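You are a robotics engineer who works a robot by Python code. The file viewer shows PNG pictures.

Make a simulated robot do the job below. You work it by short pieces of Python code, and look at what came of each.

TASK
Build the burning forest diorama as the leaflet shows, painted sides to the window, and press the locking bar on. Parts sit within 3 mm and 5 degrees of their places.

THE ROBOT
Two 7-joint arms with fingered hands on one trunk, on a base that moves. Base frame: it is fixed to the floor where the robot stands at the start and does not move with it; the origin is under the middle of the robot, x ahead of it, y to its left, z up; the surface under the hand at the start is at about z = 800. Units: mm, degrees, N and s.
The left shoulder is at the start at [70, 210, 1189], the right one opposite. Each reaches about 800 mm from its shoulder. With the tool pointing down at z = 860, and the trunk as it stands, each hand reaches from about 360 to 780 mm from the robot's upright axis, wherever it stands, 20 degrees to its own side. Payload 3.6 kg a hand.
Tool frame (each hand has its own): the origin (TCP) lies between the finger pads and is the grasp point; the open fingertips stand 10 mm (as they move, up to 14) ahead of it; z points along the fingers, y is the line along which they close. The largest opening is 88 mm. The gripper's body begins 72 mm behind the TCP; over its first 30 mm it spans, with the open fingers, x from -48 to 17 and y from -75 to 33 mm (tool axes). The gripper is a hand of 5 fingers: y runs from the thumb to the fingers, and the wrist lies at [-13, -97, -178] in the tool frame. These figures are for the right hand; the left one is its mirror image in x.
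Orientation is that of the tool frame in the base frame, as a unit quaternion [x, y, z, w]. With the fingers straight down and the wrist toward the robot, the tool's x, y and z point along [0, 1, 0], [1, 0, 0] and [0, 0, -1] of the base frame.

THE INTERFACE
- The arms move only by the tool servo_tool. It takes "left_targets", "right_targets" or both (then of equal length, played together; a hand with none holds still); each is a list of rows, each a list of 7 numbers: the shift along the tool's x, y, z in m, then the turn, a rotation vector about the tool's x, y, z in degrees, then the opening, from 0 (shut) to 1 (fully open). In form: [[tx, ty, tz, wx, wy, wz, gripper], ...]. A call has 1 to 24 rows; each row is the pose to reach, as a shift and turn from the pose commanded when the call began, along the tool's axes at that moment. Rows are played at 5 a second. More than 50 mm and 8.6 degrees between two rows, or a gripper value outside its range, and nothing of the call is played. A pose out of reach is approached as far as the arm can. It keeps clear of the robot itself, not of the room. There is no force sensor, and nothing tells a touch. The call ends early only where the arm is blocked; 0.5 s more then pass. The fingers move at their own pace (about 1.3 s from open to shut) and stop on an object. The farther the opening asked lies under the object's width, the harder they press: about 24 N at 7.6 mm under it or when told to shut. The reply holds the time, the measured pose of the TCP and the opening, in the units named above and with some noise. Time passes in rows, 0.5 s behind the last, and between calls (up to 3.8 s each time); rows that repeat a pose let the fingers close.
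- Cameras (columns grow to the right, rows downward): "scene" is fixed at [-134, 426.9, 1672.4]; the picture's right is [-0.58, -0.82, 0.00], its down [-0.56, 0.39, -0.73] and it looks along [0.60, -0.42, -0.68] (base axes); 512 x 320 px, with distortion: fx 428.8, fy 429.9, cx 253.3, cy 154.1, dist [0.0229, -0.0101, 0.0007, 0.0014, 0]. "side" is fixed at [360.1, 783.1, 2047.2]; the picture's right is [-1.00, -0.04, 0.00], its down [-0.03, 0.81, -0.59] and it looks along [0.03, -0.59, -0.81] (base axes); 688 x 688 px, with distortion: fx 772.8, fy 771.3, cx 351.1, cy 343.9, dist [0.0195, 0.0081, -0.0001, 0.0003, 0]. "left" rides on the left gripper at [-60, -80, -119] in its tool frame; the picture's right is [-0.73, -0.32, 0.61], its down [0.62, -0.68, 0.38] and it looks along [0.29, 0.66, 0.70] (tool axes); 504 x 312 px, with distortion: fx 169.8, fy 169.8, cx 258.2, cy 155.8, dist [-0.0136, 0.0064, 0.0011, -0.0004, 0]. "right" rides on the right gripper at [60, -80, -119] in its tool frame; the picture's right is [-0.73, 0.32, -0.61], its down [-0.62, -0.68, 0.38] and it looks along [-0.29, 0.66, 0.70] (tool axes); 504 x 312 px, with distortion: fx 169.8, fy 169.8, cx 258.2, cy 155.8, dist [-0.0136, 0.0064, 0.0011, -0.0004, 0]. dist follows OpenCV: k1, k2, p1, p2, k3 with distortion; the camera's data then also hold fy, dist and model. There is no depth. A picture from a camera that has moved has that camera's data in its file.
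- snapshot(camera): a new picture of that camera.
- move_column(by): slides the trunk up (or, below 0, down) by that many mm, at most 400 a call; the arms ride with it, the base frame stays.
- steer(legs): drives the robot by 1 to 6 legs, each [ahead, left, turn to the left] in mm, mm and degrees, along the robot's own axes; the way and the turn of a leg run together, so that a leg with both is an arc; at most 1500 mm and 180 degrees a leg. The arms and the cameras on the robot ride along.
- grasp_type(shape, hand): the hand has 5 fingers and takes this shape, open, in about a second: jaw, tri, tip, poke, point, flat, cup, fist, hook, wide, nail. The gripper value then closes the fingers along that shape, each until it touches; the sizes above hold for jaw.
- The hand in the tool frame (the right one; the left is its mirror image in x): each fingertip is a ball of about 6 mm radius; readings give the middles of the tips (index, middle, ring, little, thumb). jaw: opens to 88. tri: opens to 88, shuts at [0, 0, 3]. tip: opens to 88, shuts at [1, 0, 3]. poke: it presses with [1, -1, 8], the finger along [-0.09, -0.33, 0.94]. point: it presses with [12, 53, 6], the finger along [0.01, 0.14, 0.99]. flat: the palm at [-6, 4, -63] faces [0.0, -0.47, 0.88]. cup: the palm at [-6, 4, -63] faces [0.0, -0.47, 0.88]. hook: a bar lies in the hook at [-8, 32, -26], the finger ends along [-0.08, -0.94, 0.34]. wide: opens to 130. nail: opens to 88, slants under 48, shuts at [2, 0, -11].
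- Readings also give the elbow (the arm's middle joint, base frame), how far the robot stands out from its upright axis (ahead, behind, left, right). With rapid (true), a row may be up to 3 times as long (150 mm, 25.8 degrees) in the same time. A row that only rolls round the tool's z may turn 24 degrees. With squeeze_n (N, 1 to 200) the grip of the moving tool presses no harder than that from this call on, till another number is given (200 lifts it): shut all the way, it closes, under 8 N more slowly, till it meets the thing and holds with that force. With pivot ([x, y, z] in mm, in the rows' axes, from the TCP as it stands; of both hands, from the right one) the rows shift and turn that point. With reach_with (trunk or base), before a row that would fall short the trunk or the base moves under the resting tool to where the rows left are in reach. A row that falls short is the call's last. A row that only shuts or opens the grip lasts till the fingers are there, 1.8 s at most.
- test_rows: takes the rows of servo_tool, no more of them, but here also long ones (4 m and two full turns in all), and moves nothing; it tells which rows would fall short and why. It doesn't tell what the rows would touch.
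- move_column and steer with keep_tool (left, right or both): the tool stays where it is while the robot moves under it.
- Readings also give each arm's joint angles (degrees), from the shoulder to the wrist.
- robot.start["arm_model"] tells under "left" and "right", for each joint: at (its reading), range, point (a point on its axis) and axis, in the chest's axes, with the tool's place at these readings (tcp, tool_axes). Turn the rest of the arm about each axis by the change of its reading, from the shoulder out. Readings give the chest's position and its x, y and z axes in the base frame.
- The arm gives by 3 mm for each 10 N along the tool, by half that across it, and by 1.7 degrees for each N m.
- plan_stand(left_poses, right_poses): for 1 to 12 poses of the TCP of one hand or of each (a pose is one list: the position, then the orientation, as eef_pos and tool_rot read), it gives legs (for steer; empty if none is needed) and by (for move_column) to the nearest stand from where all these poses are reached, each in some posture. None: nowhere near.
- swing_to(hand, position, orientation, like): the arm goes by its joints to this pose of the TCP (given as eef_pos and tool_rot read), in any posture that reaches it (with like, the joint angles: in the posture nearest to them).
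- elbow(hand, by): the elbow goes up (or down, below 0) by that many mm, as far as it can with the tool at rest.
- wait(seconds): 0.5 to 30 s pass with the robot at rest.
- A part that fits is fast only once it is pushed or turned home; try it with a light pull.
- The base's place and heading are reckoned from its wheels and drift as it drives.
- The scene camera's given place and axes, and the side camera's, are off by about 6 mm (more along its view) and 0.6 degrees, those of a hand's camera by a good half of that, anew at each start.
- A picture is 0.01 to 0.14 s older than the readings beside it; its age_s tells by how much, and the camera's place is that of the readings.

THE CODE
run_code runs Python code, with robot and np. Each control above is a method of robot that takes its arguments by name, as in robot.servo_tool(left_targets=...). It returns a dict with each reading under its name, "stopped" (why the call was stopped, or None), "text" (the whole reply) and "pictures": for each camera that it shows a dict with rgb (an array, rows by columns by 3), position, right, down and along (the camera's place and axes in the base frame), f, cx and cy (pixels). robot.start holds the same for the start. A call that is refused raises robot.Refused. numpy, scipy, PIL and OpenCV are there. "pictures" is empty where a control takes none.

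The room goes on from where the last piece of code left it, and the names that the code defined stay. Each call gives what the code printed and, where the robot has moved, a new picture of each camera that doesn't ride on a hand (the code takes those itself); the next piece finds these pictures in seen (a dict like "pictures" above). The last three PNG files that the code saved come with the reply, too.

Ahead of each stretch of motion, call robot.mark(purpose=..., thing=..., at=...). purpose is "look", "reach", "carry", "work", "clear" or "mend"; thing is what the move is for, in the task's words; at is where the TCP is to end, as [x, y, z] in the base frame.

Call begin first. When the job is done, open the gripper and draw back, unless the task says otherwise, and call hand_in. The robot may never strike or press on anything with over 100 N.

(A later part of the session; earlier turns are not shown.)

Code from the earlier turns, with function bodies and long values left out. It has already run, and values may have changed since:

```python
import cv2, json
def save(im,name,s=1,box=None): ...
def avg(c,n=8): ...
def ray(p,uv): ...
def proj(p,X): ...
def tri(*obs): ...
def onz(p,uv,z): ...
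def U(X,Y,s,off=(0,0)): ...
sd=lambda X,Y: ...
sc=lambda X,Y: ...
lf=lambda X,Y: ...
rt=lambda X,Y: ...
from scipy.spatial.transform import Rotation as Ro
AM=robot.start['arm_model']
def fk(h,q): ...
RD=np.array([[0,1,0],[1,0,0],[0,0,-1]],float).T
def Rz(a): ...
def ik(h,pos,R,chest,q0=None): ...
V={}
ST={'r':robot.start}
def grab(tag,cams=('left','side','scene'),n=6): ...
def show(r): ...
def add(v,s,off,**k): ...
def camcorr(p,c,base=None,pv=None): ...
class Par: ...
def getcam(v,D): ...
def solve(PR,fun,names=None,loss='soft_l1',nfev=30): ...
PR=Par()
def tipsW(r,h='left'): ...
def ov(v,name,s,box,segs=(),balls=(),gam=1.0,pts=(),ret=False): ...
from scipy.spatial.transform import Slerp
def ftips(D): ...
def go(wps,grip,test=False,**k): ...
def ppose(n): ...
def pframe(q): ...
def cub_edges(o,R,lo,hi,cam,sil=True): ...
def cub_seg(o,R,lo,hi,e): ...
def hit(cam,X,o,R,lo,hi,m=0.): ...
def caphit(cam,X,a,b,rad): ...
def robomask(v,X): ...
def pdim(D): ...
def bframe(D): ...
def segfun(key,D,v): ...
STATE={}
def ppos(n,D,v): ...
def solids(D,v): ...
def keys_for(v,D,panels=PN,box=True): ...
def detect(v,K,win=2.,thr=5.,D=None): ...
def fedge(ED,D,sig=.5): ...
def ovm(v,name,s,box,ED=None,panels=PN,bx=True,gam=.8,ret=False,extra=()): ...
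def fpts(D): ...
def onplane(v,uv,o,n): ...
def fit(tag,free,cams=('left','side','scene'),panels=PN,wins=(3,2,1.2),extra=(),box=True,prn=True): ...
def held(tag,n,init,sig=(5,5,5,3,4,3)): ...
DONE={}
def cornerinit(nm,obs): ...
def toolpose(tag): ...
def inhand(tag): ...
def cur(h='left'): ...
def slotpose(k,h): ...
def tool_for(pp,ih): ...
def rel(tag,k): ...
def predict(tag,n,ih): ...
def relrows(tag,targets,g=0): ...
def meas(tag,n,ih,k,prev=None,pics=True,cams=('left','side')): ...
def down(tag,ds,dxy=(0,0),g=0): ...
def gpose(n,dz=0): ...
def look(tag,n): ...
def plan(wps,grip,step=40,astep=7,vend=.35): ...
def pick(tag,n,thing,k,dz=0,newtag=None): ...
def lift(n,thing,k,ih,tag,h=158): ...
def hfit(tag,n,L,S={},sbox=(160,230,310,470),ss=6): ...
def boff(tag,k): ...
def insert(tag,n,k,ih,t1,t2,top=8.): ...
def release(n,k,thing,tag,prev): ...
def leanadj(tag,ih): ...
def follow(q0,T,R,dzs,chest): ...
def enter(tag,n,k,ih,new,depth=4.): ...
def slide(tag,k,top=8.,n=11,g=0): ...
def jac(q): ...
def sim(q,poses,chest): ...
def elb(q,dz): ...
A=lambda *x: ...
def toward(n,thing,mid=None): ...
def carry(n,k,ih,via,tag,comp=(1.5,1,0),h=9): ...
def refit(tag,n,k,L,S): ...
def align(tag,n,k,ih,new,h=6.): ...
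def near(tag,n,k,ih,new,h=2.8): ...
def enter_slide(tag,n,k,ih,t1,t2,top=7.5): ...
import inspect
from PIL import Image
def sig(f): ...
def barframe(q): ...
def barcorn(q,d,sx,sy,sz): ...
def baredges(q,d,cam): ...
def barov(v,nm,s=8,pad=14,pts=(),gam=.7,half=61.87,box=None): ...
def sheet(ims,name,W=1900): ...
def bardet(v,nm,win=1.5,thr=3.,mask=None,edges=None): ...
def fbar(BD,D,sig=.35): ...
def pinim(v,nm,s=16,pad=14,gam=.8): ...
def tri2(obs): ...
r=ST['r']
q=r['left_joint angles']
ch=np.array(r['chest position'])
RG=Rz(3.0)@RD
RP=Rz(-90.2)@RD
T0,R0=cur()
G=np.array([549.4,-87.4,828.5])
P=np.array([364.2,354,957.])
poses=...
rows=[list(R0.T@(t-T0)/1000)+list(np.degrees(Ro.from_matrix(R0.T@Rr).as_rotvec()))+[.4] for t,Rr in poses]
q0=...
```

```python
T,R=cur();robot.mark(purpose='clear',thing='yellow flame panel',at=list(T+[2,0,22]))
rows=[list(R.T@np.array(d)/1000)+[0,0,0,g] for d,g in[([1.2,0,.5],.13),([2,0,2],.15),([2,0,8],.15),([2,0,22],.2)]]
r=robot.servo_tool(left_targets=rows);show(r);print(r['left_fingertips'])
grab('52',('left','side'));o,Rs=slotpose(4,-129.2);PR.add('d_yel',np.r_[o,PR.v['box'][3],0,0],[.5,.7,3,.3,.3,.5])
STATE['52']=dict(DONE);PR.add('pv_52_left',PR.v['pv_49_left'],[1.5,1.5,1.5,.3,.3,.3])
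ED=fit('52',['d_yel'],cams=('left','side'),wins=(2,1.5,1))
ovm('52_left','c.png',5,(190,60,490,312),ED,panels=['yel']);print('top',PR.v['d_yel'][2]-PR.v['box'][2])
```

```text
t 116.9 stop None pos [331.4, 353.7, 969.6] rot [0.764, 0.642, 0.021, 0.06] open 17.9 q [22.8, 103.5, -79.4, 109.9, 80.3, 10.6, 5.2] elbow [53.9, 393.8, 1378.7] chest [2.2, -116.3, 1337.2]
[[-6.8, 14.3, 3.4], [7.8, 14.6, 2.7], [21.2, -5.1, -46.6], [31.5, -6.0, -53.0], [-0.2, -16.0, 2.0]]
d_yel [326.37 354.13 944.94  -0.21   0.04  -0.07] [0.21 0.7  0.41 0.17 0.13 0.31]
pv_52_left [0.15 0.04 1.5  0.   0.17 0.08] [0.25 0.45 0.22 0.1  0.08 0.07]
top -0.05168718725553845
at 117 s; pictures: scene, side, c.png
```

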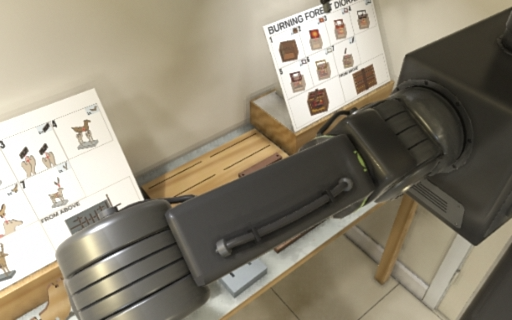

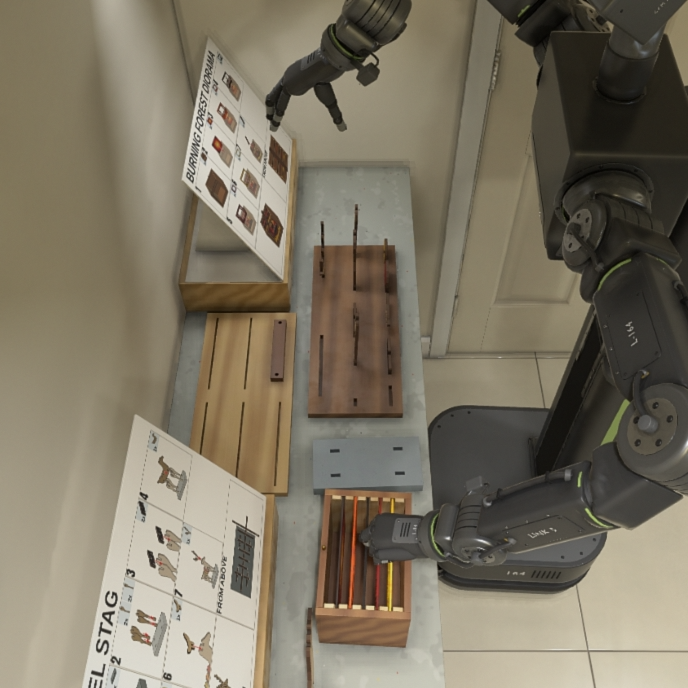

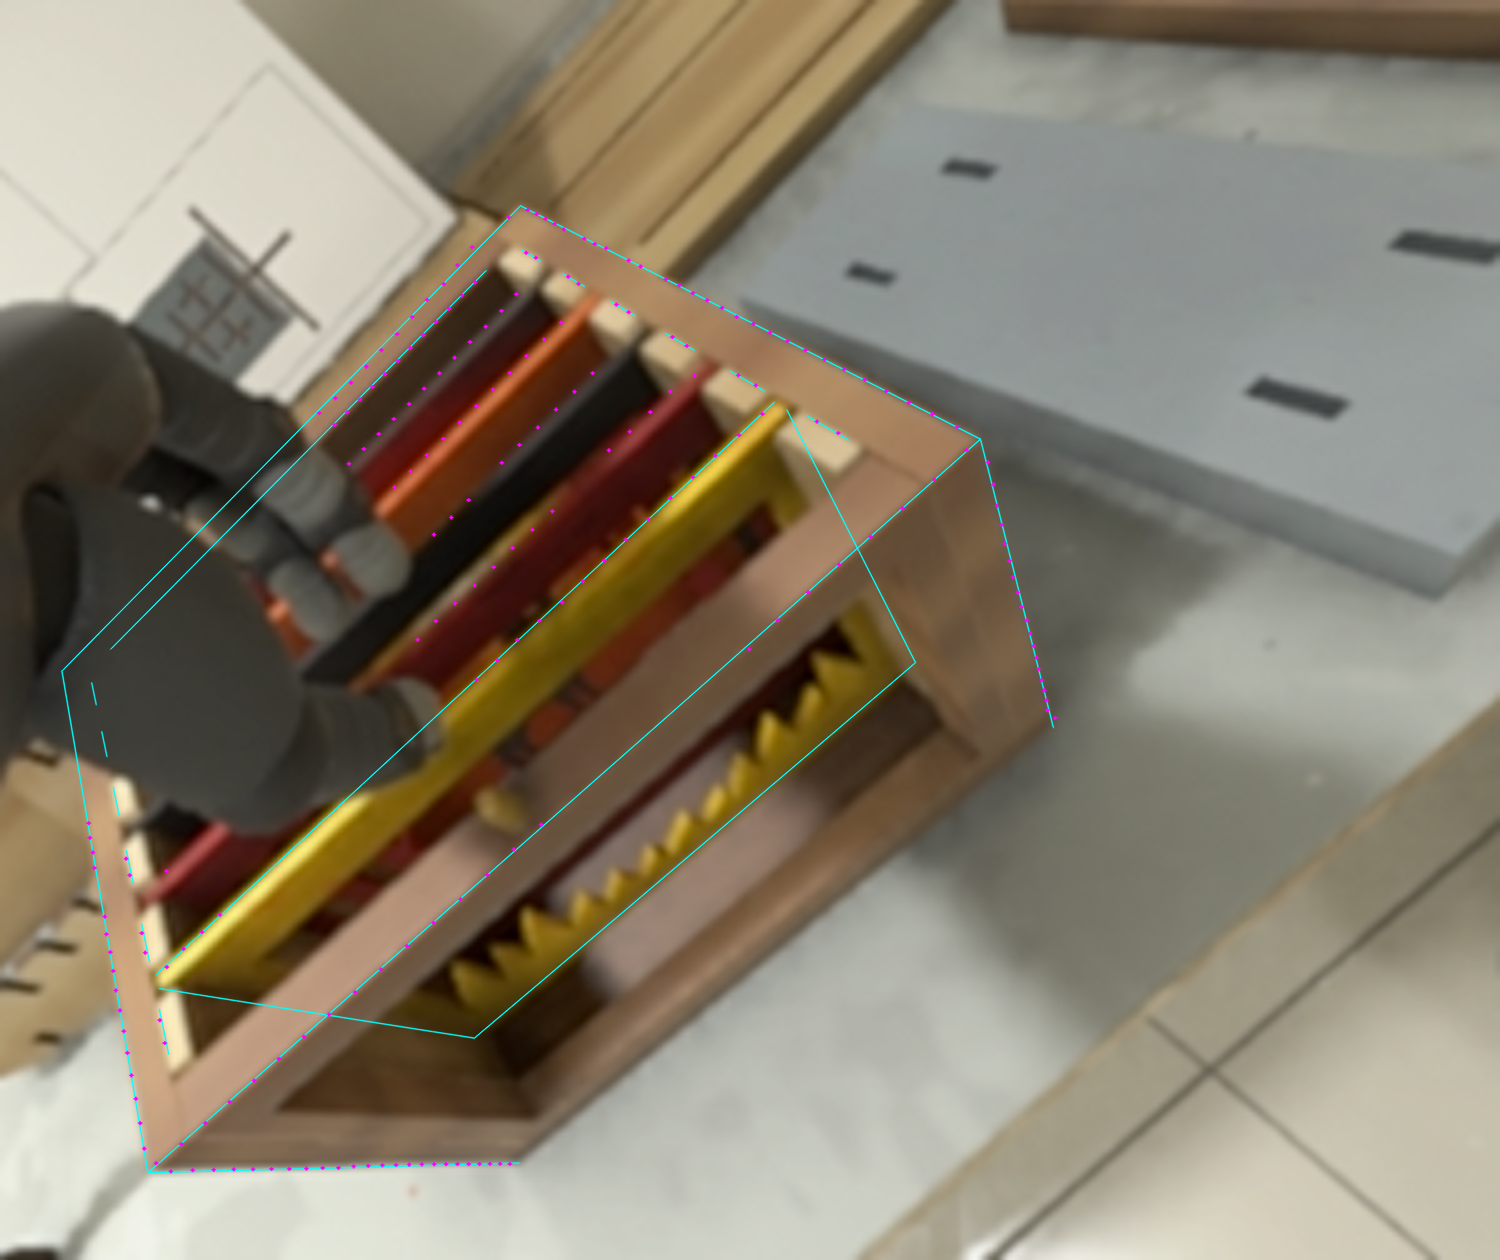

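```python
r=ST['r'];q=r['left_joint angles'];ch=np.array(r['chest position']);T0,R0=cur()
def simrows(rows,q,ch,lam=1.,every=1,w=None):
    T0,R0=cur();q=np.array(q,float);p0,Rq,_=fk('left',q);off=T0-ch-p0;Roff=Rq.T@R0
    prevT,prevR=T0,R0
    for i,row in enumerate(rows):
        T=T0+R0@np.array(row[:3])*1000;R=R0@Ro.from_rotvec(np.radians(row[3:6])).as_matrix();S=Slerp([0,1],Ro.from_matrix([prevR,R]))
        for t in(.2,.4,.6,.8,1,1):
            p,Rr,J=jac(q);e=np.r_[prevT+(T-prevT)*t-ch-off-p,Ro.from_matrix(S(t).as_matrix()@Roff.T@Rr.T).as_rotvec()*200]
            q=q+J.T@np.linalg.solve(J@J.T+lam**2*np.eye(6)*.01,e)
        prevT,prevR=T,R
        if i%every==0 or i==len(rows)-1: print(i,T.round(0),q.round(0),(fk('left',q)[2][3]+ch).round(0))
    return q
Gb=np.array([549.4,-87.4,828.5])
for w1 in([375,350,988],[395,335,990]):
    wps=[(np.array(w1,float),RG),(np.array([480,120,975.]),RG),(Gb+[-6,18,90],RG),(Gb+[0,0,28],RG)]
    rows=plan(wps,(.2,.45,.6),step=40,vend=.15);print(len(rows));simrows(rows,q,ch,every=2)
```

```text
23
0 [336. 353. 972.] [ 25. 103. -80. 110.  87.   8.  -1.] [  56.  398. 1379.]
2 [351. 353. 980.] [  5. 105. -60. 112. 130.   9. -36.] [  79.  395. 1395.]
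4 [374. 350. 988.] [-24. 113. -33. 114. 156.  16. -46.] [ 135.  381. 1424.]
6 [401. 327. 987.] [-37. 117. -20. 114. 164.  19. -47.] [ 170.  370. 1426.]
8 [431. 261. 984.] [-52. 127.  -5. 118. 174.  28. -45.] [ 230.  339. 1429.]
10 [461. 174. 979.] [-62. 141.   8. 119. 186.  38. -42.] [ 296.  282. 1426.]
12 [488.  97. 972.] [-68. 155.  16. 115. 197.  41. -40.] [ 340.  216. 1418.]
14 [515.  20. 959.] [-73. 168.  23. 107. 209.  42. -40.] [ 366.  146. 1401.]
16 [534. -42. 938.] [-78. 178.  25.  96. 219.  40. -43.] [ 375.   90. 1376.]
18 [544. -72. 914.] [-83. 183.  26.  87. 223.  39. -45.] [ 376.   62. 1348.]
20 [548. -84. 878.] [-90. 186.  25.  78. 224.  38. -46.] [ 373.   49. 1311.]
22 [549. -87. 857.] [-94. 187.  24.  73. 223.  37. -47.] [ 370.   43. 1289.]
21
0 [339. 353. 972.] [ 25. 103. -80. 110.  89.   8.  -2.] [  56.  398. 1378.]
2 [365. 348. 983.] [ -6. 106. -49. 112. 139.  10. -42.] [  95.  394. 1398.]
4 [399. 332. 990.] [-35. 117. -22. 114. 163.  18. -46.] [ 165.  371. 1428.]
6 [428. 287. 988.] [-47. 124. -10. 115. 171.  24. -45.] [ 212.  349. 1431.]
8 [454. 207. 983.] [-59. 137.   3. 119. 181.  34. -42.] [ 275.  302. 1430.]
10 [479. 122. 975.] [-66. 151.  14. 117. 193.  40. -39.] [ 329.  236. 1422.]
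12 [507.  41. 963.] [-72. 165.  21. 109. 206.  42. -39.] [ 361.  163. 1408.]
14 [531. -31. 943.] [-77. 177.  25.  98. 217.  40. -41.] [ 374.   98. 1382.]
16 [543. -70. 918.] [-82. 183.  25.  88. 223.  39. -44.] [ 376.   63. 1354.]
18 [548. -83. 881.] [-90. 186.  24.  79. 224.  38. -46.] [ 373.   47. 1315.]
20 [549. -87. 857.] [-94. 187.  24.  73. 224.  37. -46.] [ 369.   41. 1290.]
at 117 s; pictures: none, as the robot has not moved
```

```python
x,e,el=ik('left',Gb+[0,0,28],RG,ch,V['20_left']['read']['left_joint angles']);print(x.round(0),el.round(0))
qa=np.array(q)
for t in np.linspace(0,1,11):
    p,Rr,pts=fk('left',qa+(x-qa)*t);print(round(t,1),(p+ch).round(0),Ro.from_matrix(Rr@RD.T).as_euler('ZYX',degrees=True).round(0),(pts[3]+ch).round(0))
import io,contextlib
for w1,R1 in[([385,335,990],Rz(-12)@RD),([385,335,990],Rz(-20)@RD),([385,350,990],Rz(-10)@Ro.from_euler('x',-6,degrees=True).as_matrix()@RD),([385,335,990],Rz(-10)@Ro.from_euler('x',6,degrees=True).as_matrix()@RD)]:
    wps=[(np.array(w1,float),R1),(np.array([480,120,975.]),Rz(-4)@RD),(Gb+[-6,18,90],RG),(Gb+[0,0,28],RG)]
    rows=plan(wps,(.2,.45,.6),step=40,vend=.15);print(len(rows));simrows(rows,q,ch,every=3)
```

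```text
[ 52.  16. -91.  72.  17. -59.  84.] [ 308.  147. 1151.]
0.0 [330. 353. 972.] [-10.  -7.  -2.] [  57.  398. 1381.]
0.1 [340. 318. 929.] [-10.  -3.  -8.] [  75.  401. 1337.]
0.2 [353. 279. 892.] [-10.   2. -11.] [  98.  397. 1296.]
0.3 [369. 239. 860.] [-11.   6. -14.] [ 123.  385. 1258.]
0.4 [388. 197. 835.] [-11.   9. -14.] [ 152.  367. 1224.]
0.5 [410. 154. 816.] [-10.  12. -13.] [ 181.  342. 1196.]
0.6 [436. 109. 806.] [ -9.  13. -11.] [ 211.  312. 1174.]
0.7 [464.  62. 803.] [-7. 13. -8.] [ 240.  276. 1159.]
0.8 [493.  14. 811.] [-4. 11. -5.] [ 267.  236. 1150.]
0.9 [522. -36. 828.] [-1.  6. -2.] [ 290.  193. 1147.]
1.0 [549. -87. 856.] [ 3.  0. -0.] [ 308.  147. 1151.]
19
0 [341. 352. 973.] [ 24. 103. -78. 110.  81.   7.   4.] [  58.  398. 1379.]
3 [393. 328. 990.] [ 40.  97. -78. 110.  68. -17.  17.] [  69.  401. 1348.]
6 [441. 240. 985.] [ 44.  84. -76. 116.  41. -35.  49.] [ 118.  394. 1299.]
9 [484. 111. 974.] [ 46.  61. -74. 116.  28. -59.  64.] [ 202.  346. 1223.]
12 [526. -16. 948.] [ 49.  34. -76. 101.  20. -71.  71.] [ 276.  243. 1166.]
15 [546. -76. 905.] [ 48.  21. -78.  85.  15. -69.  75.] [ 294.  174. 1143.]
18 [549. -87. 857.] [ 45.  15. -80.  73.  12. -62.  76.] [ 289.  146. 1128.]
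20
0 [339. 352. 973.] [ 21. 103. -76. 110.  76.   8.  10.] [  60.  398. 1381.]
3 [383. 336. 990.] [-24. 110. -30. 107.  52.   6.  39.] [ 130.  385. 1412.]
6 [431. 264. 987.] [-53.  99.  14. 113.  44. -20.  48.] [ 128.  395. 1348.]
9 [474. 136. 977.] [-82. 121.  43. 117.  23. -42.  92.] [ 247.  344. 1341.]
12 [517.  12. 956.] [-92. 146.  53. 106.  30. -54. 104.] [ 337.  244. 1313.]
15 [543. -68. 920.] [-99. 163.  57.  89.  35. -57. 107.] [ 363.  160. 1274.]
18 [549. -86. 865.] [-107.  169.   56.   75.   32.  -52.  107.] [ 358.  125. 1233.]
19 [549. -87. 857.] [-108.  170.   56.   73.   32.  -51.  107.] [ 356.  120. 1227.]
21
0 [340. 353. 973.] [ 21. 103. -76. 109.  75.   8.  12.] [  61.  398. 1381.]
3 [389. 349. 990.] [-27. 111. -29. 104.  53.   9.  50.] [ 137.  384. 1413.]
6 [432. 287. 987.] [-43. 100.   3. 110.  49. -16.  50.] [ 128.  395. 1358.]
9 [468. 157. 979.] [-79. 118.  39. 117.  23. -39.  91.] [ 230.  355. 1346.]
12 [509.  37. 962.] [-89. 142.  50. 109.  29. -52. 104.] [ 325.  264. 1324.]
15 [539. -56. 930.] [-97. 161.  55.  92.  35. -56. 107.] [ 363.  172. 1287.]
18 [548. -84. 880.] [-104.  168.   55.   79.   34.  -53.  108.] [ 361.  131. 1247.]
20 [549. -87. 857.] [-108.  171.   55.   73.   32.  -51.  108.] [ 357.  118. 1230.]
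19
0 [340. 352. 973.] [ 26. 103. -80. 111.  91.   7.  -6.] [  55.  398. 1378.]
3 [391. 330. 990.] [-33. 116. -25. 114. 153.  16. -52.] [ 158.  373. 1428.]
6 [439. 243. 986.] [-53. 130.  -3. 117. 169.  27. -48.] [ 243.  329. 1432.]
9 [483. 112. 974.] [-66. 151.  14. 116. 189.  37. -41.] [ 329.  237. 1421.]
12 [526. -15. 948.] [-75. 174.  23. 101. 212.  39. -40.] [ 372.  113. 1391.]
15 [546. -76. 906.] [-84. 185.  24.  85. 224.  38. -44.] [ 375.   53. 1342.]
18 [549. -87. 857.] [-94. 188.  23.  73. 224.  36. -45.] [ 369.   38. 1291.]
at 117 s; pictures: none, as the robot has not moved
```

```python
wps=[(np.array([385,335,990.]),Rz(-12)@RD),(np.array([480,120,975.]),Rz(-4)@RD),(Gb+[-6,18,90],RG),(Gb+[0,0,30],RG)]
rows=plan(wps,(.2,.45,.6),step=40,vend=.15)
t=robot.test_rows(left_targets=rows)['text'];print(len(rows),t[:300])
if t.startswith('every'):
    robot.mark(purpose='reach',thing='locking bar',at=list(Gb))
    r=robot.servo_tool(left_targets=rows);show(r);print(r['left_fingertips'])
    grab('53');PR.add('pv_53_left',np.zeros(6),[1.5,1.5,1.5,.3,.3,.3])
    im,b=barov('53_left','bar0',4,box=(150,30,504,312));Image.fromarray(im).save('a.png')
```

```text
19 left hand would fall short: row 9, 10, 11, 12, 13, 14, 15, 16, 17, 18, 19 (row 9: joint 2, 5 at its end (1 is at the shoulder); short by 36.0 mm and 1.0 degrees; another posture of the arm reaches the last pose; with reach_with the robot looks for a place from which the rows are in reach)
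left finge
at 117 s; pictures: scene, side
```

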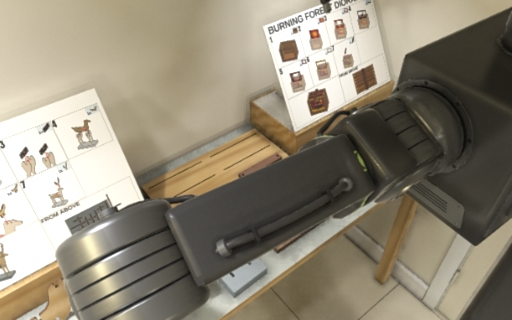

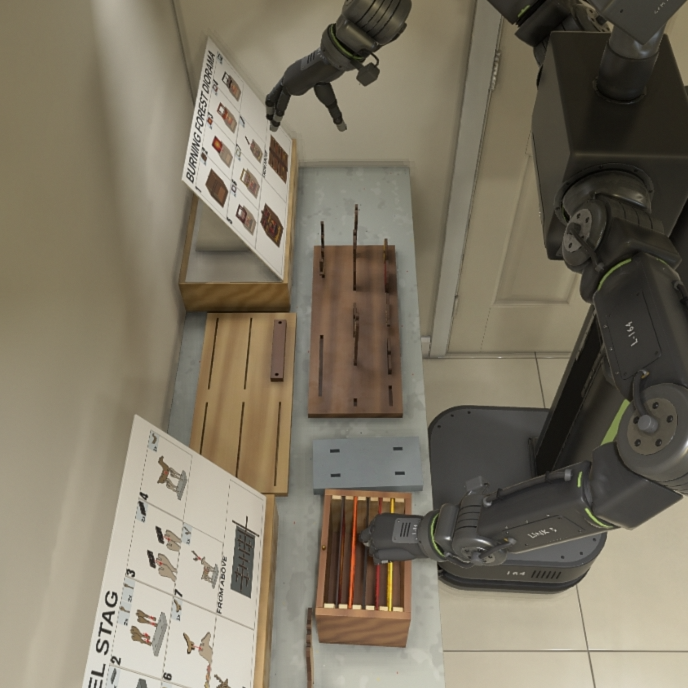

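```python
def mk(w1,yaw,roll=0,pit=0):
    R1=Ro.from_euler('ZYX',[yaw,pit,roll],degrees=True).as_matrix()@RD
    wps=[(np.array(w1,float),R1),(np.array([480,120,975.]),Rz(yaw/3)@RD),(Gb+[-6,18,90],RG),(Gb+[0,0,30],RG)]
    return plan(wps,(.2,.45,.6),step=40,vend=.15)
for w1 in([385,335,990],[385,352,990]):
  for yaw,roll in[(-10,0),(-14,0),(-16,0),(-18,0),(-22,0),(-10,-4),(-14,-4),(-10,-8),(0,0),(3,3)]:
    rows=mk(w1,yaw,roll);t=robot.test_rows(left_targets=rows)['text'];print(w1,yaw,roll,len(rows),t[:130].split('\n')[0])
```

```text
[385, 335, 990] -10 0 19 left hand would fall short: row 9, 10, 11, 12, 13, 14, 15, 16, 17, 18, 19 (row 9: joint 2, 5 at its end (1 is at the shoulder); sh
[385, 335, 990] -14 0 19 every row is in reach
[385, 335, 990] -16 0 19 every row is in reach
[385, 335, 990] -18 0 19 left hand would fall short: row 10, 11, 12, 13, 14, 15, 16, 17, 18, 19 (row 10: joint 1, 2 at its end (1 is at the shoulder); shor
[385, 335, 990] -22 0 20 left hand would fall short: row 11, 12, 13, 14, 15, 16, 17, 18, 19, 20 (row 11: joint 1, 2 at its end (1 is at the shoulder); shor
[385, 335, 990] -10 -4 19 every row is in reach
[385, 335, 990] -14 -4 19 left hand would fall short: row 10, 11, 12, 13, 14, 15, 16, 17, 18, 19 (row 10: joint 1, 2 at its end (1 is at the shoulder); shor
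[385, 335, 990] -10 -8 19 left hand would fall short: row 10, 11, 12, 13, 14, 15, 16, 17, 18, 19 (row 10: joint 1, 2 at its end (1 is at the shoulder); shor
[385, 335, 990] 0 0 20 left hand would fall short: row 9, 10, 11, 12, 13, 14, 15, 16, 17, 18, 19, 20 (row 9: joint 2, 5 at its end (1 is at the shoulder)
[385, 335, 990] 3 3 21 left hand would fall short: row 9, 10, 11, 12, 13, 14, 15, 16, 17, 18, 19, 20, 21 (row 9: joint 2, 5 at its end (1 is at the shoul
[385, 352, 990] -10 0 21 every row is in reach
[385, 352, 990] -14 0 21 left hand would fall short: row 12, 13, 14, 15, 16, 17, 18, 19, 20, 21 (row 12: joint 1, 2 at its end (1 is at the shoulder); shor
[385, 352, 990] -16 0 21 left hand would fall short: row 12, 13, 14, 15, 16, 17, 18, 19, 20, 21 (row 12: joint 1, 2 at its end (1 is at the shoulder); shor
[385, 352, 990] -18 0 22 left hand would fall short: row 12, 13, 14, 15, 16, 17, 18, 19, 20, 21, 22 (row 12: joint 1, 2 at its end (1 is at the shoulder); 
[385, 352, 990] -22 0 23 left hand would fall short: row 13, 14, 15, 16, 17, 18, 19, 20, 21, 22, 23 (row 13: joint 1, 2 at its end (1 is at the shoulder); 
[385, 352, 990] -10 -4 21 left hand would fall short: row 11, 12, 13, 14, 15, 16, 17, 18, 19, 20, 21 (row 11: joint 1, 2 at its end (1 is at the shoulder); 
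[385, 352, 990] -14 -4 21 left hand would fall short: row 12, 13, 14, 15, 16, 17, 18, 19, 20, 21 (row 12: joint 1, 2 at its end (1 is at the shoulder); shor
[385, 352, 990] -10 -8 21 left hand would fall short: row 11, 12, 13, 14, 15, 16, 17, 18, 19, 20, 21 (row 11: joint 1, 2 at its end (1 is at the shoulder); 
[385, 352, 990] 0 0 22 left hand would fall short: row 10, 11, 12, 13, 14, 15, 16, 17, 18, 19, 20, 21, 22 (row 10: joint 2, 5 at its end (1 is at the sho
[385, 352, 990] 3 3 23 left hand would fall short: row 11, 12, 13, 14, 15, 16, 17, 18, 19, 20, 21, 22, 23 (row 11: joint 2, 5 at its end (1 is at the sho
at 117 s; pictures: scene, side
```

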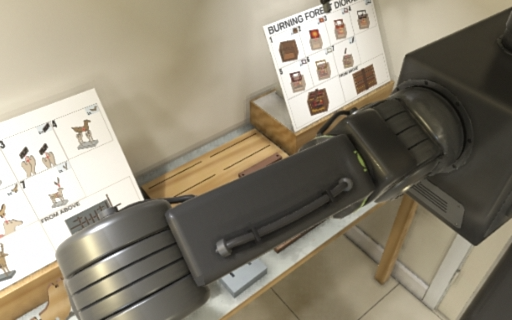

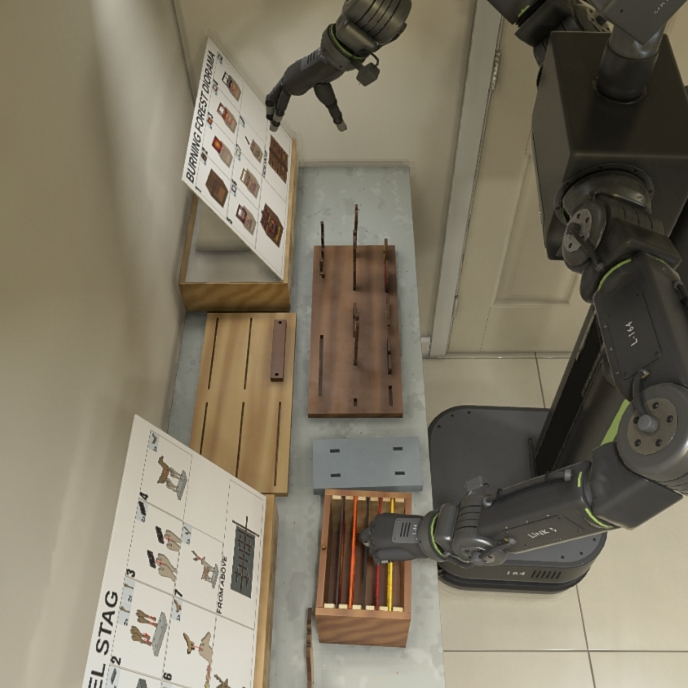

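```python
for w1,pit in(([385,335,990],0),([385,335,985],4),([395,335,985],0),([375,345,982],3)):
  out=''
  for yaw in np.arange(-6,-21,-1.):
    rows=mk(w1,yaw,0,pit);t=robot.test_rows(left_targets=rows)['text'];out+=' %d:%s'%(yaw,'OK' if t.startswith('every') else '5' if '5 at' in t else '1')
  print(w1,pit,out)
```

```text
[385, 335, 990] 0  -6:5 -7:5 -8:5 -9:5 -10:5 -11:5 -12:5 -13:OK -14:OK -15:OK -16:OK -17:OK -18:1 -19:1 -20:1
[385, 335, 985] 4  -6:5 -7:5 -8:5 -9:5 -10:5 -11:5 -12:OK -13:OK -14:OK -15:OK -16:1 -17:1 -18:1 -19:1 -20:1
[395, 335, 985] 0  -6:5 -7:5 -8:5 -9:5 -10:5 -11:5 -12:5 -13:OK -14:OK -15:OK -16:OK -17:1 -18:1 -19:1 -20:1
[375, 345, 982] 3  -6:5 -7:5 -8:5 -9:5 -10:OK -11:OK -12:OK -13:OK -14:OK -15:OK -16:OK -17:1 -18:1 -19:1 -20:1
at 117 s; pictures: scene, side
```

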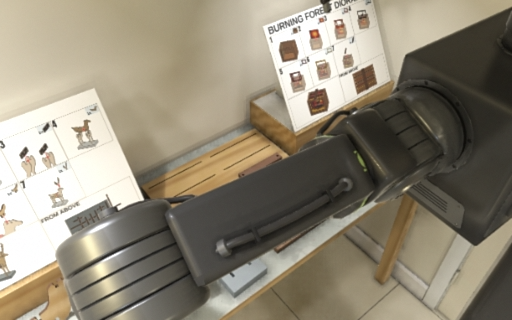

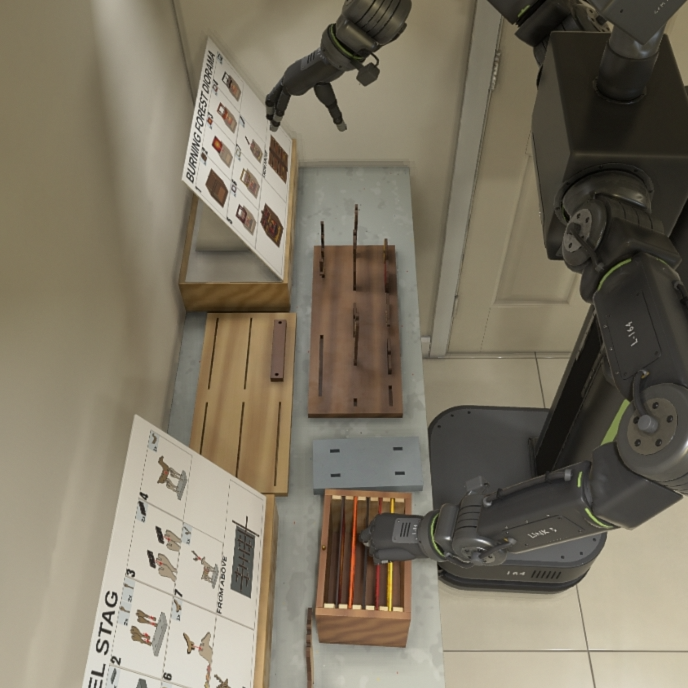

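```python
rows=mk([375,345,982],-13,0,3)
robot.mark(purpose='reach',thing='locking bar',at=list(Gb))
r=robot.servo_tool(left_targets=rows);show(r);print(r['left_fingertips'])
grab('53');PR.add('pv_53_left',np.zeros(6),[1.5,1.5,1.5,.3,.3,.3])
im,b=barov('53_left','bar0',4,box=(150,30,504,312));Image.fromarray(im).save('a.png')
```

```text
t 122.4 stop None pos [548.4, -86.4, 856.6] rot [0.687, 0.727, 0.0, -0.004] open 37.4 q [39.4, 13.9, -70.1, 72.7, 7.2, -62.7, 69.5] elbow [268.8, 138.0, 1113.8] chest [3.8, -118.6, 1338.7]
[[-6.8, 24.9, 4.0], [7.0, 25.8, 3.6], [21.0, -4.9, -47.3], [29.9, -7.3, -51.7], [0.1, -25.4, 2.8]]
at 122 s; pictures: scene, side, a.png
```

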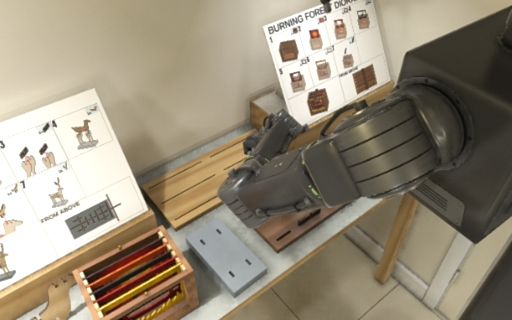

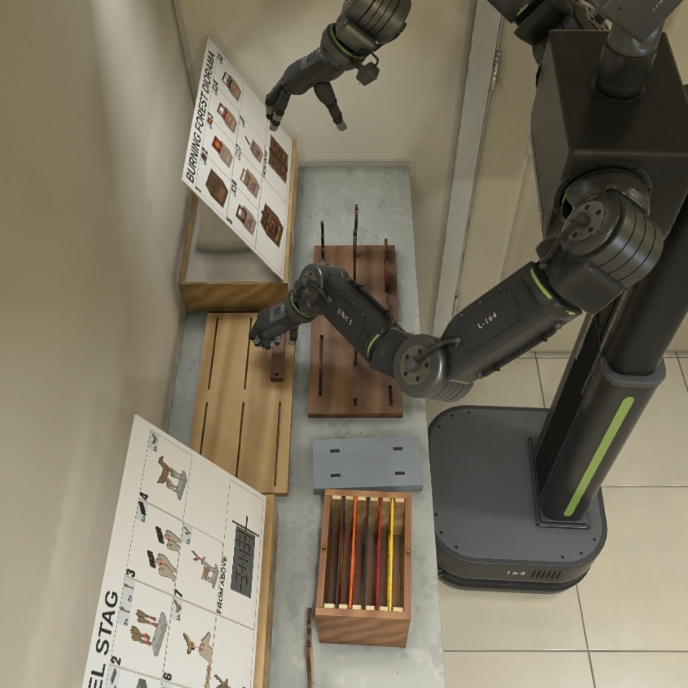

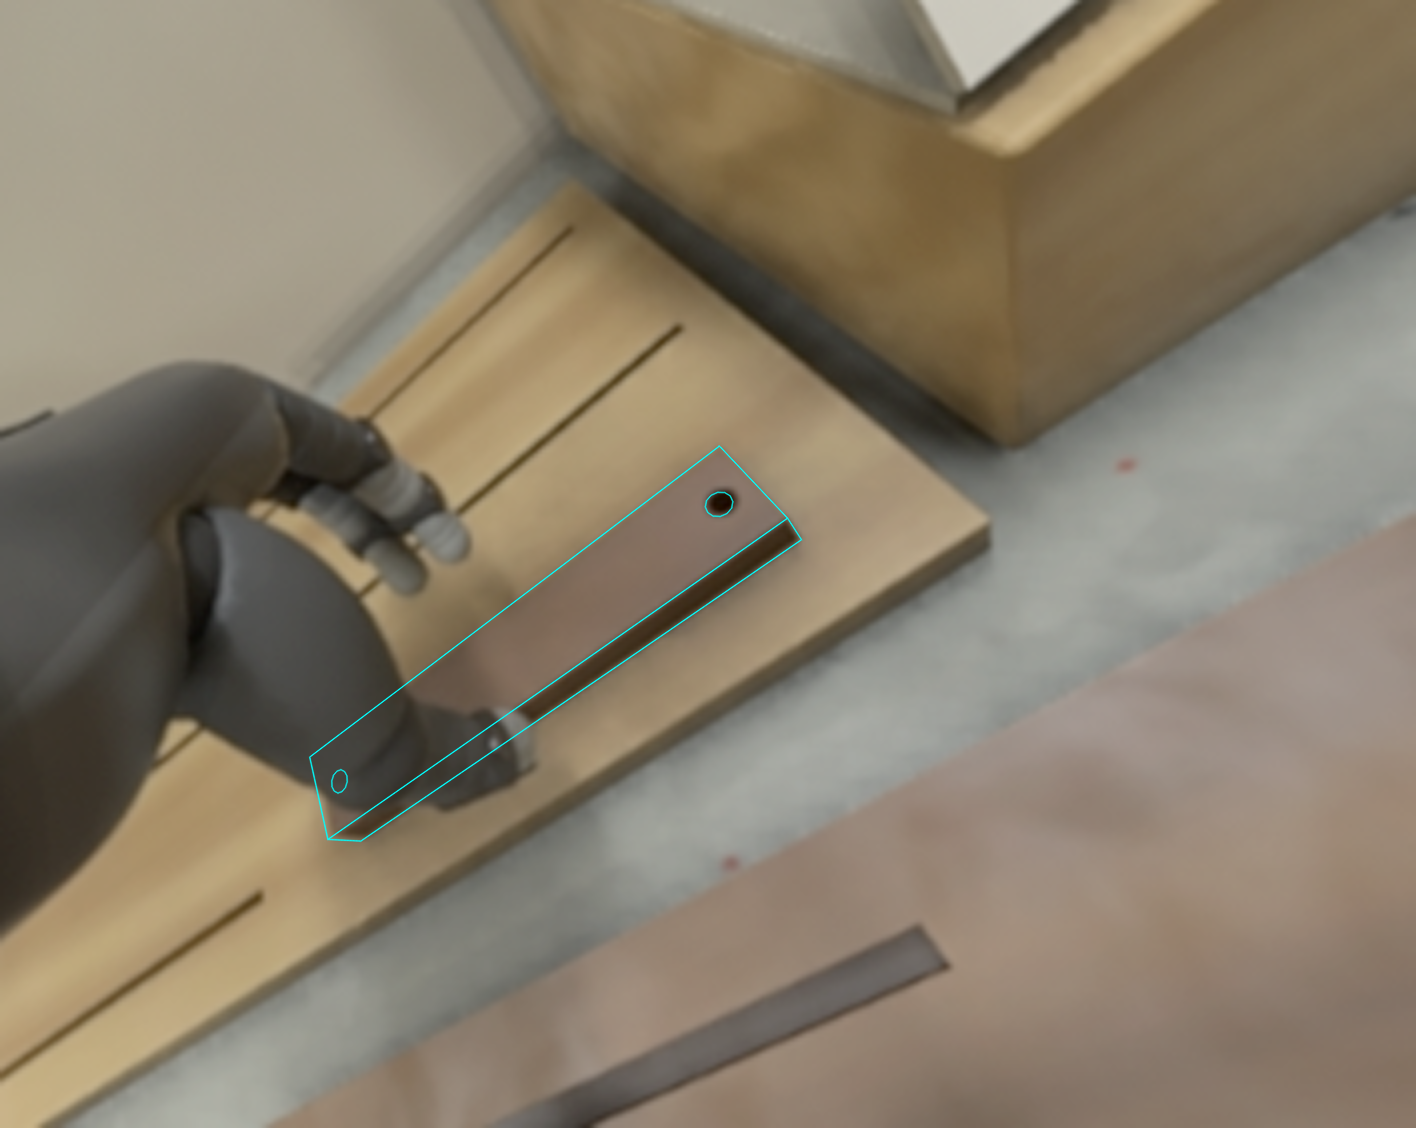

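```python
from matplotlib.path import Path as MP
```

```text
Traceback (most recent call last):
  File "code86", line 1, in <module>
    from matplotlib.path import Path as MP
ModuleNotFoundError: No module named 'matplotlib'
at 122 s; pictures: none, as the robot has not moved
```

```python
HM={}
def hmask(v,uv,X):
    if v in HM: return any(cv2.pointPolygonTest(np.array(P_,np.float32),(float(uv[0]),float(uv[1])),True)>-3 for P_ in HM[v])
    return False
HM['53_left']=[[U(x,y,4,(150,30)) for x,y in[(0,440),(200,355),(380,420),(475,530),(430,600),(400,600),(420,690),(520,700),(540,770),(440,815),(330,800),(170,725),(0,940)]]]
for w in(2,1.5,1.2):
    BD=bardet('53_left','bar0',w,mask=hmask)
    solve(PR,lambda D:fbar(BD,D),names=['pv_53_left'],loss='cauchy',nfev=10)
print(PR.v['pv_53_left'].round(2),PR.sd['pv_53_left'].round(2))
T,R=toolpose('53');print(T,Ro.from_matrix(R@RD.T).as_euler('ZYX',degrees=True),cur()[0])
im,b=barov('53_left','bar0',8,pts=[e[5] for e in BD]);Image.fromarray(im).save('a.png')
```

```text
[-0.17 -0.22  1.04  0.19  0.13  0.06] [0.7  0.7  0.59 0.22 0.25 0.13]
[549.41945261 -86.05609132 855.61324998] [3.30081343 0.5341015  0.33067993] [549.94202356 -86.32535877 854.53510358]
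at 122 s; pictures: a.png
```

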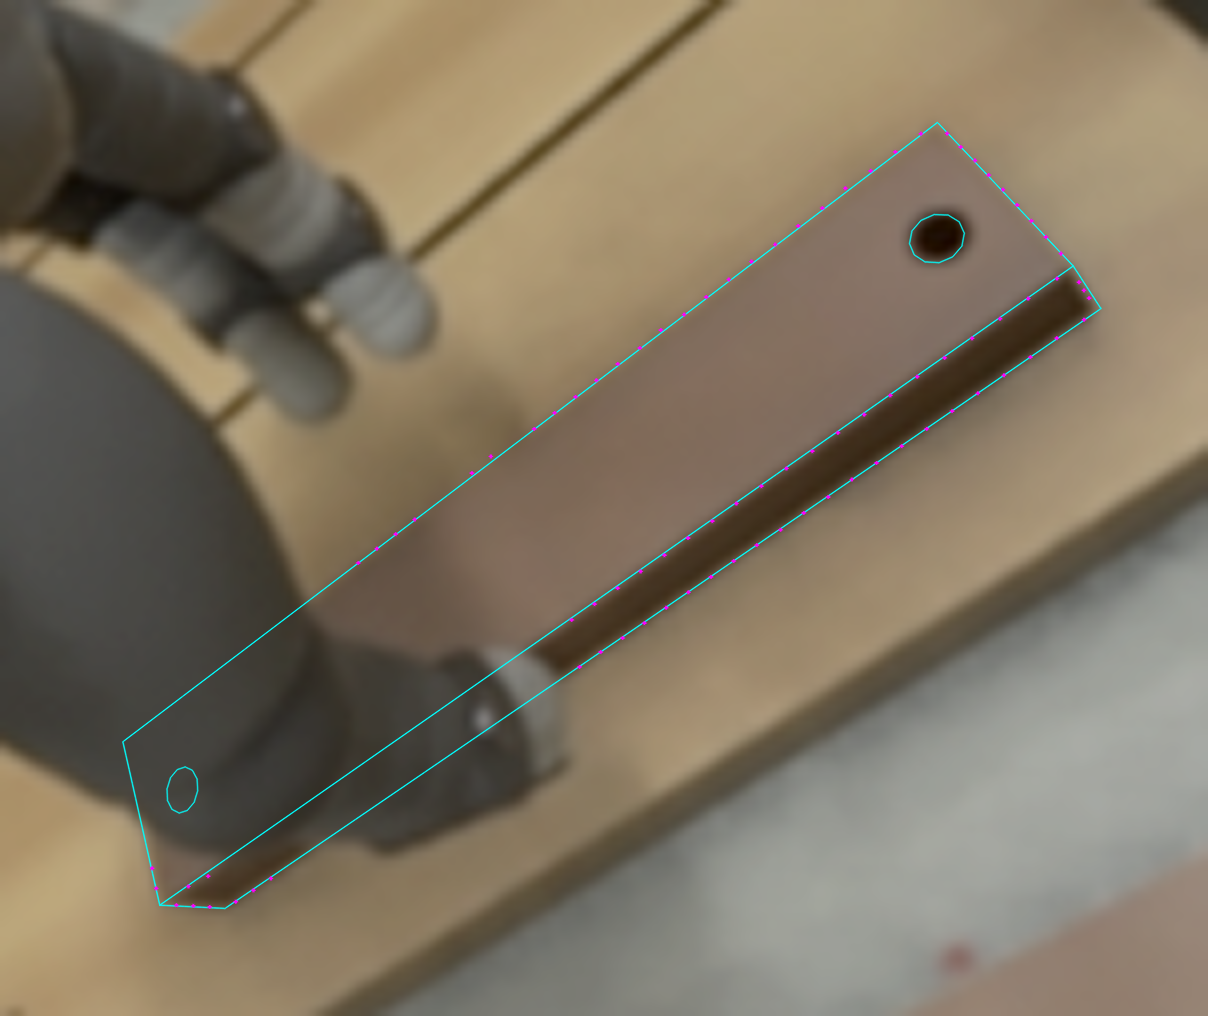

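```python
T,R=toolpose('53');Gb=np.array([549.4,-87.3,828.6]);Rg=Ro.from_euler('ZYX',[3.0,-1,0],degrees=True).as_matrix()@RD
rows=relrows('53',[(T+(Gb-T)*np.array([1,1,s]),Rg) for s in(.35,.72,.92,1)],.42)
r=robot.servo_tool(left_targets=rows);show(r)
r=robot.servo_tool(left_targets=[[0,0,0,0,0,0,0]],squeeze_n=12);show(r);print(r['left_fingertips'])
grab('54');PR.add('pv_54_left',PR.v['pv_53_left'],[1.5,1.5,1.5,.3,.3,.3])
im,b=barov('54_left','bar0',5,box=(170,80,440,300));Image.fromarray(im).save('a.png')
```

```text
t 123.5 stop None pos [551.1, -86.6, 829.2] rot [0.689, 0.724, 0.009, 0.008] open 36.1 q [37.7, 11.9, -70.8, 66.8, 3.1, -57.0, 71.5] elbow [263.5, 128.2, 1102.0] chest [3.7, -118.7, 1338.8]
t 125.2 stop None pos [550.9, -86.8, 829.3] rot [0.689, 0.724, 0.009, 0.008] open 17.0 q [37.7, 11.9, -70.8, 66.9, 3.0, -57.1, 71.6] elbow [263.5, 128.2, 1102.0] chest [3.8, -118.6, 1338.7]
[[-7.0, 13.1, 3.9], [7.8, 14.1, 3.3], [20.5, -5.3, -51.1], [30.3, -5.8, -55.9], [0.6, -17.9, 2.6]]
at 125 s; pictures: scene, side, a.png
```

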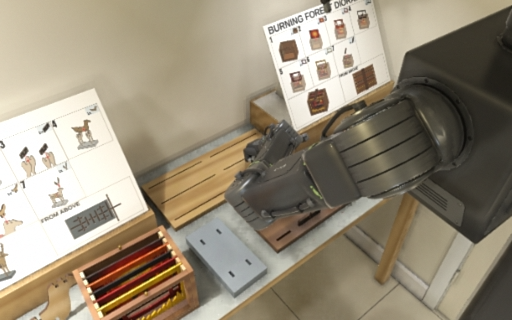

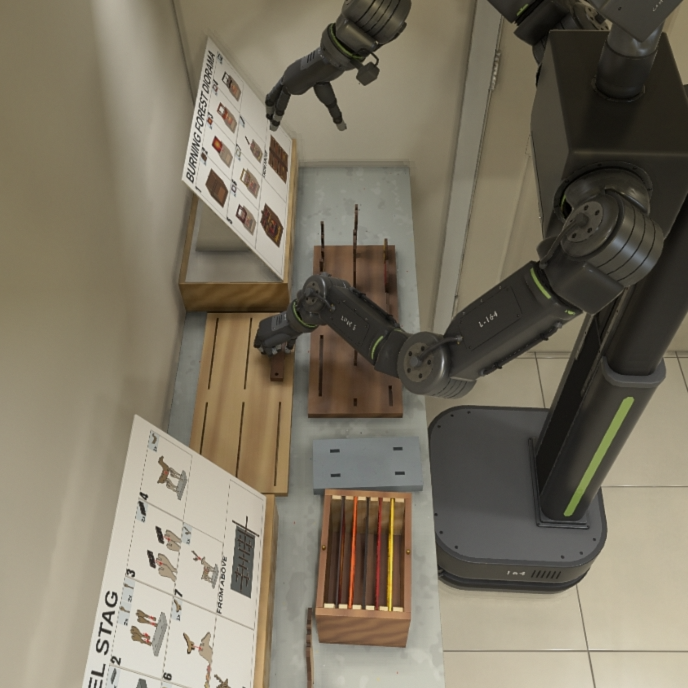

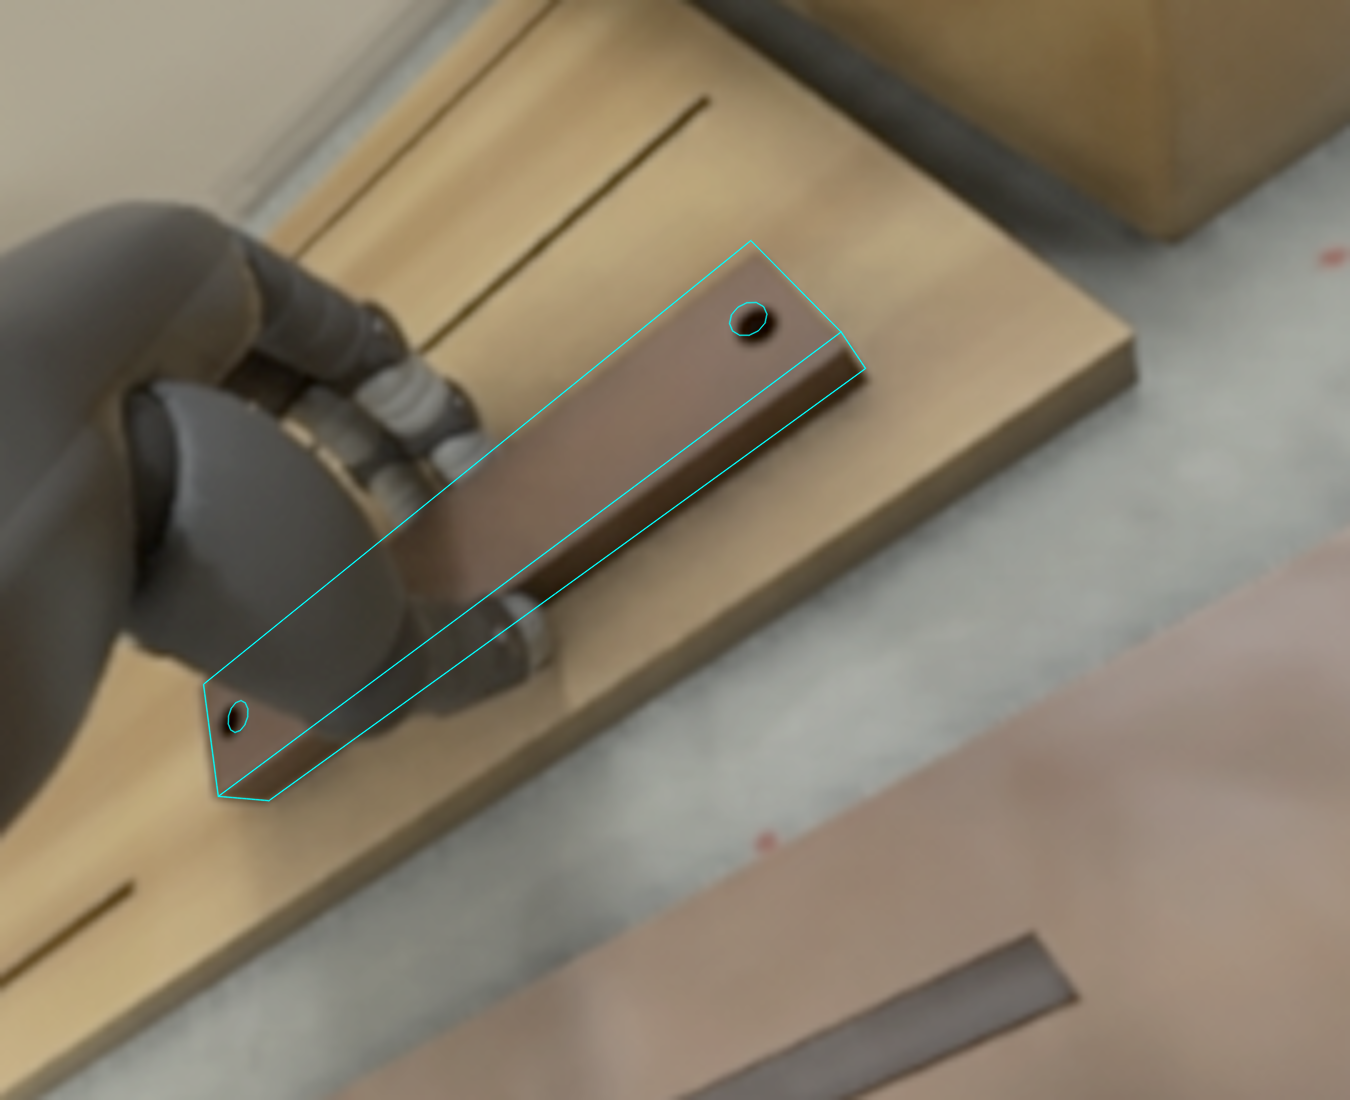

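```python
HP=[U(x,y,5,(170,80)) for x,y in[(0,260),(130,198),(230,225),(380,300),(492,440),(420,515),(395,545),(420,592),(530,588),(556,650),(530,682),(440,718),(370,742),(240,692),(125,635),(0,850)]]
def barfit(tag,nm,wins=(2.5,1.5,1.2),views=('left',),free=(),sd=None):
    HM[tag+'_left']=[HP]
    for w in wins:
        BD=[e for c in views for e in bardet(tag+'_'+c,nm,w,mask=hmask)]
        solve(PR,lambda D:fbar(BD,D),names=[nm]+list(free),loss='cauchy',nfev=10)
    print(nm,PR.v[nm].round(2),PR.sd[nm].round(2));return BD
def barhand(tag,nm):
    T,R=toolpose(tag);o,Rp=barframe(PR.v[nm]);a=R.T@(o-T);Q=R.T@Rp
    print('tool',T.round(1),Ro.from_matrix(R@RD.T).as_euler('ZYX',degrees=True).round(2),'in hand',a.round(2),Ro.from_matrix(RD@Q).as_euler('ZYX',degrees=True).round(2));return a,Q
PR.add('b_54',PR.v['bar0']+[-1,0,0,0,0,0],[2,2,1,2,2,1])
BD=barfit('54','b_54');ihb=barhand('54','b_54')
im,b=barov('54_left','b_54',8,pts=[e[5] for e in BD]);Image.fromarray(im).save('a.png')
def barplace(h,dx=0,dy=0):
    b,Rb=bframe(PR.v);return b+[dx,dy,h+12.],Rb@Rz(-90)
def tool4(pose,ih):
    o,Rp=pose;a,Q=ih;R=Rp@Q.T;return o-R@a,R
Tt,Rt=tool4(barplace(16),ihb);print(Tt,Ro.from_matrix(Rt@RD.T).as_euler('ZYX',degrees=True))
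T0,R0=cur()
def mkc(w2,y2,w3,y3,y1=3):
    wps=[(T0+[0,0,20],R0),(T0+[-2,6,75],Rz(y1-3)@R0),(np.array(w2,float),Rz(y2)@RD),(np.array(w3,float),Rz(y3)@RD),(Tt,Rt)]
    return plan(wps,0,step=42,astep=7.5,vend=.2)
for w2,y2,w3,y3 in[([505,40,975],-25,[400,270,1000],-75),([505,40,975],-35,[410,250,1000],-85),([510,30,975],-15,[410,250,1000],-60),([520,20,970],-45,[430,230,1000],-90)]:
    rows=mkc(w2,y2,w3,y3);print(len(rows),robot.test_rows(left_targets=rows[:24])['text'][:150].split('\n')[0]);simrows(rows,r['left_joint angles'],np.array(r['chest position']),every=4)
```

```text
b_54 [547.64 -87.   831.15   2.04  -1.02   0.19] [0.25 0.12 0.39 0.24 0.58 0.37]
tool [549.9 -86.4 829.7] [ 2.91 -1.29  0.29] in hand [-0.52 -2.3  -1.55] [-0.88  0.27 -0.12]
[364.73113902 351.68411068 971.4578992 ] [-89.34967447  -0.26930183   0.11902467]
19 every row is in reach
0 [550. -87. 839.] [ 38.  13. -71.  69.   4. -59.  71.] [ 267.  132. 1105.]
4 [543. -64. 928.] [ 42.  24. -68.  92.  14. -68.  61.] [ 274.  192. 1131.]
8 [489.  79. 982.] [ 46.  59. -69. 110.  51. -45.  21.] [ 208.  340. 1222.]
12 [423. 220. 999.] [ 44.  80. -68. 102. 113. -45. -62.] [ 133.  388. 1291.]
16 [375. 327. 983.] [  40.   83.  -67.   83.  129.  -66. -105.] [ 121.  391. 1298.]
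18 [365. 352. 971.] [  39.   81.  -68.   76.  130.  -71. -113.] [ 126.  390. 1291.]
22 every row is in reach
0 [550. -87. 838.] [ 38.  13. -71.  69.   4. -59.  71.] [ 267.  131. 1105.]
4 [546. -74. 918.] [ 42.  21. -68.  88.  12. -68.  64.] [ 276.  177. 1126.]
8 [513.  18. 969.] [ 46.  47. -69. 105.  40. -52.  32.] [ 245.  296. 1189.]
12 [462. 139. 993.] [ 50.  69. -72. 104.  94. -42. -37.] [ 181.  367. 1259.]
16 [ 405.  260. 1000.] [ 45.  79. -67.  91. 122. -64. -90.] [ 140.  386. 1287.]
20 [369. 343. 975.] [  40.   82.  -68.   78.  129.  -70. -111.] [ 126.  390. 1292.]
21 [365. 352. 971.] [  40.   81.  -68.   76.  130.  -71. -113.] [ 126.  390. 1291.]
20 every row is in reach
0 [550. -87. 839.] [ 38.  13. -71.  69.   4. -59.  71.] [ 267.  132. 1105.]
4 [543. -65. 928.] [ 42.  23. -68.  91.  13. -70.  63.] [ 275.  187. 1129.]
8 [489.  81. 985.] [ 43.  59. -66. 113.  42. -50.  33.] [ 204.  339. 1214.]
12 [ 417.  234. 1000.] [ 41.  84. -68. 105. 111. -39. -55.] [ 118.  393. 1303.]
16 [377. 325. 984.] [  39.   84.  -67.   85.  130.  -63. -101.] [ 116.  393. 1302.]
19 [365. 352. 971.] [  39.   81.  -67.   76.  130.  -71. -113.] [ 125.  390. 1290.]
23 every row is in reach
0 [550. -87. 838.] [ 38.  13. -71.  69.   4. -59.  71.] [ 267.  131. 1105.]
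4 [547. -76. 915.] [ 42.  21. -69.  87.  12. -68.  64.] [ 276.  175. 1125.]
8 [532. -22. 956.] [ 48.  39. -71.  98.  38. -52.  33.] [ 268.  260. 1174.]
12 [495.  84. 985.] [ 53.  58. -74.  99.  88. -44. -31.] [ 226.  336. 1236.]
16 [ 429.  233. 1000.] [ 49.  73. -67.  89. 118. -67. -88.] [ 167.  375. 1271.]
20 [377. 330. 979.] [  42.   81.  -68.   80.  128.  -70. -108.] [ 130.  389. 1290.]
22 [365. 352. 971.] [  40.   81.  -68.   76.  130.  -71. -113.] [ 126.  390. 1291.]
at 125 s; pictures: scene, side, a.png
```

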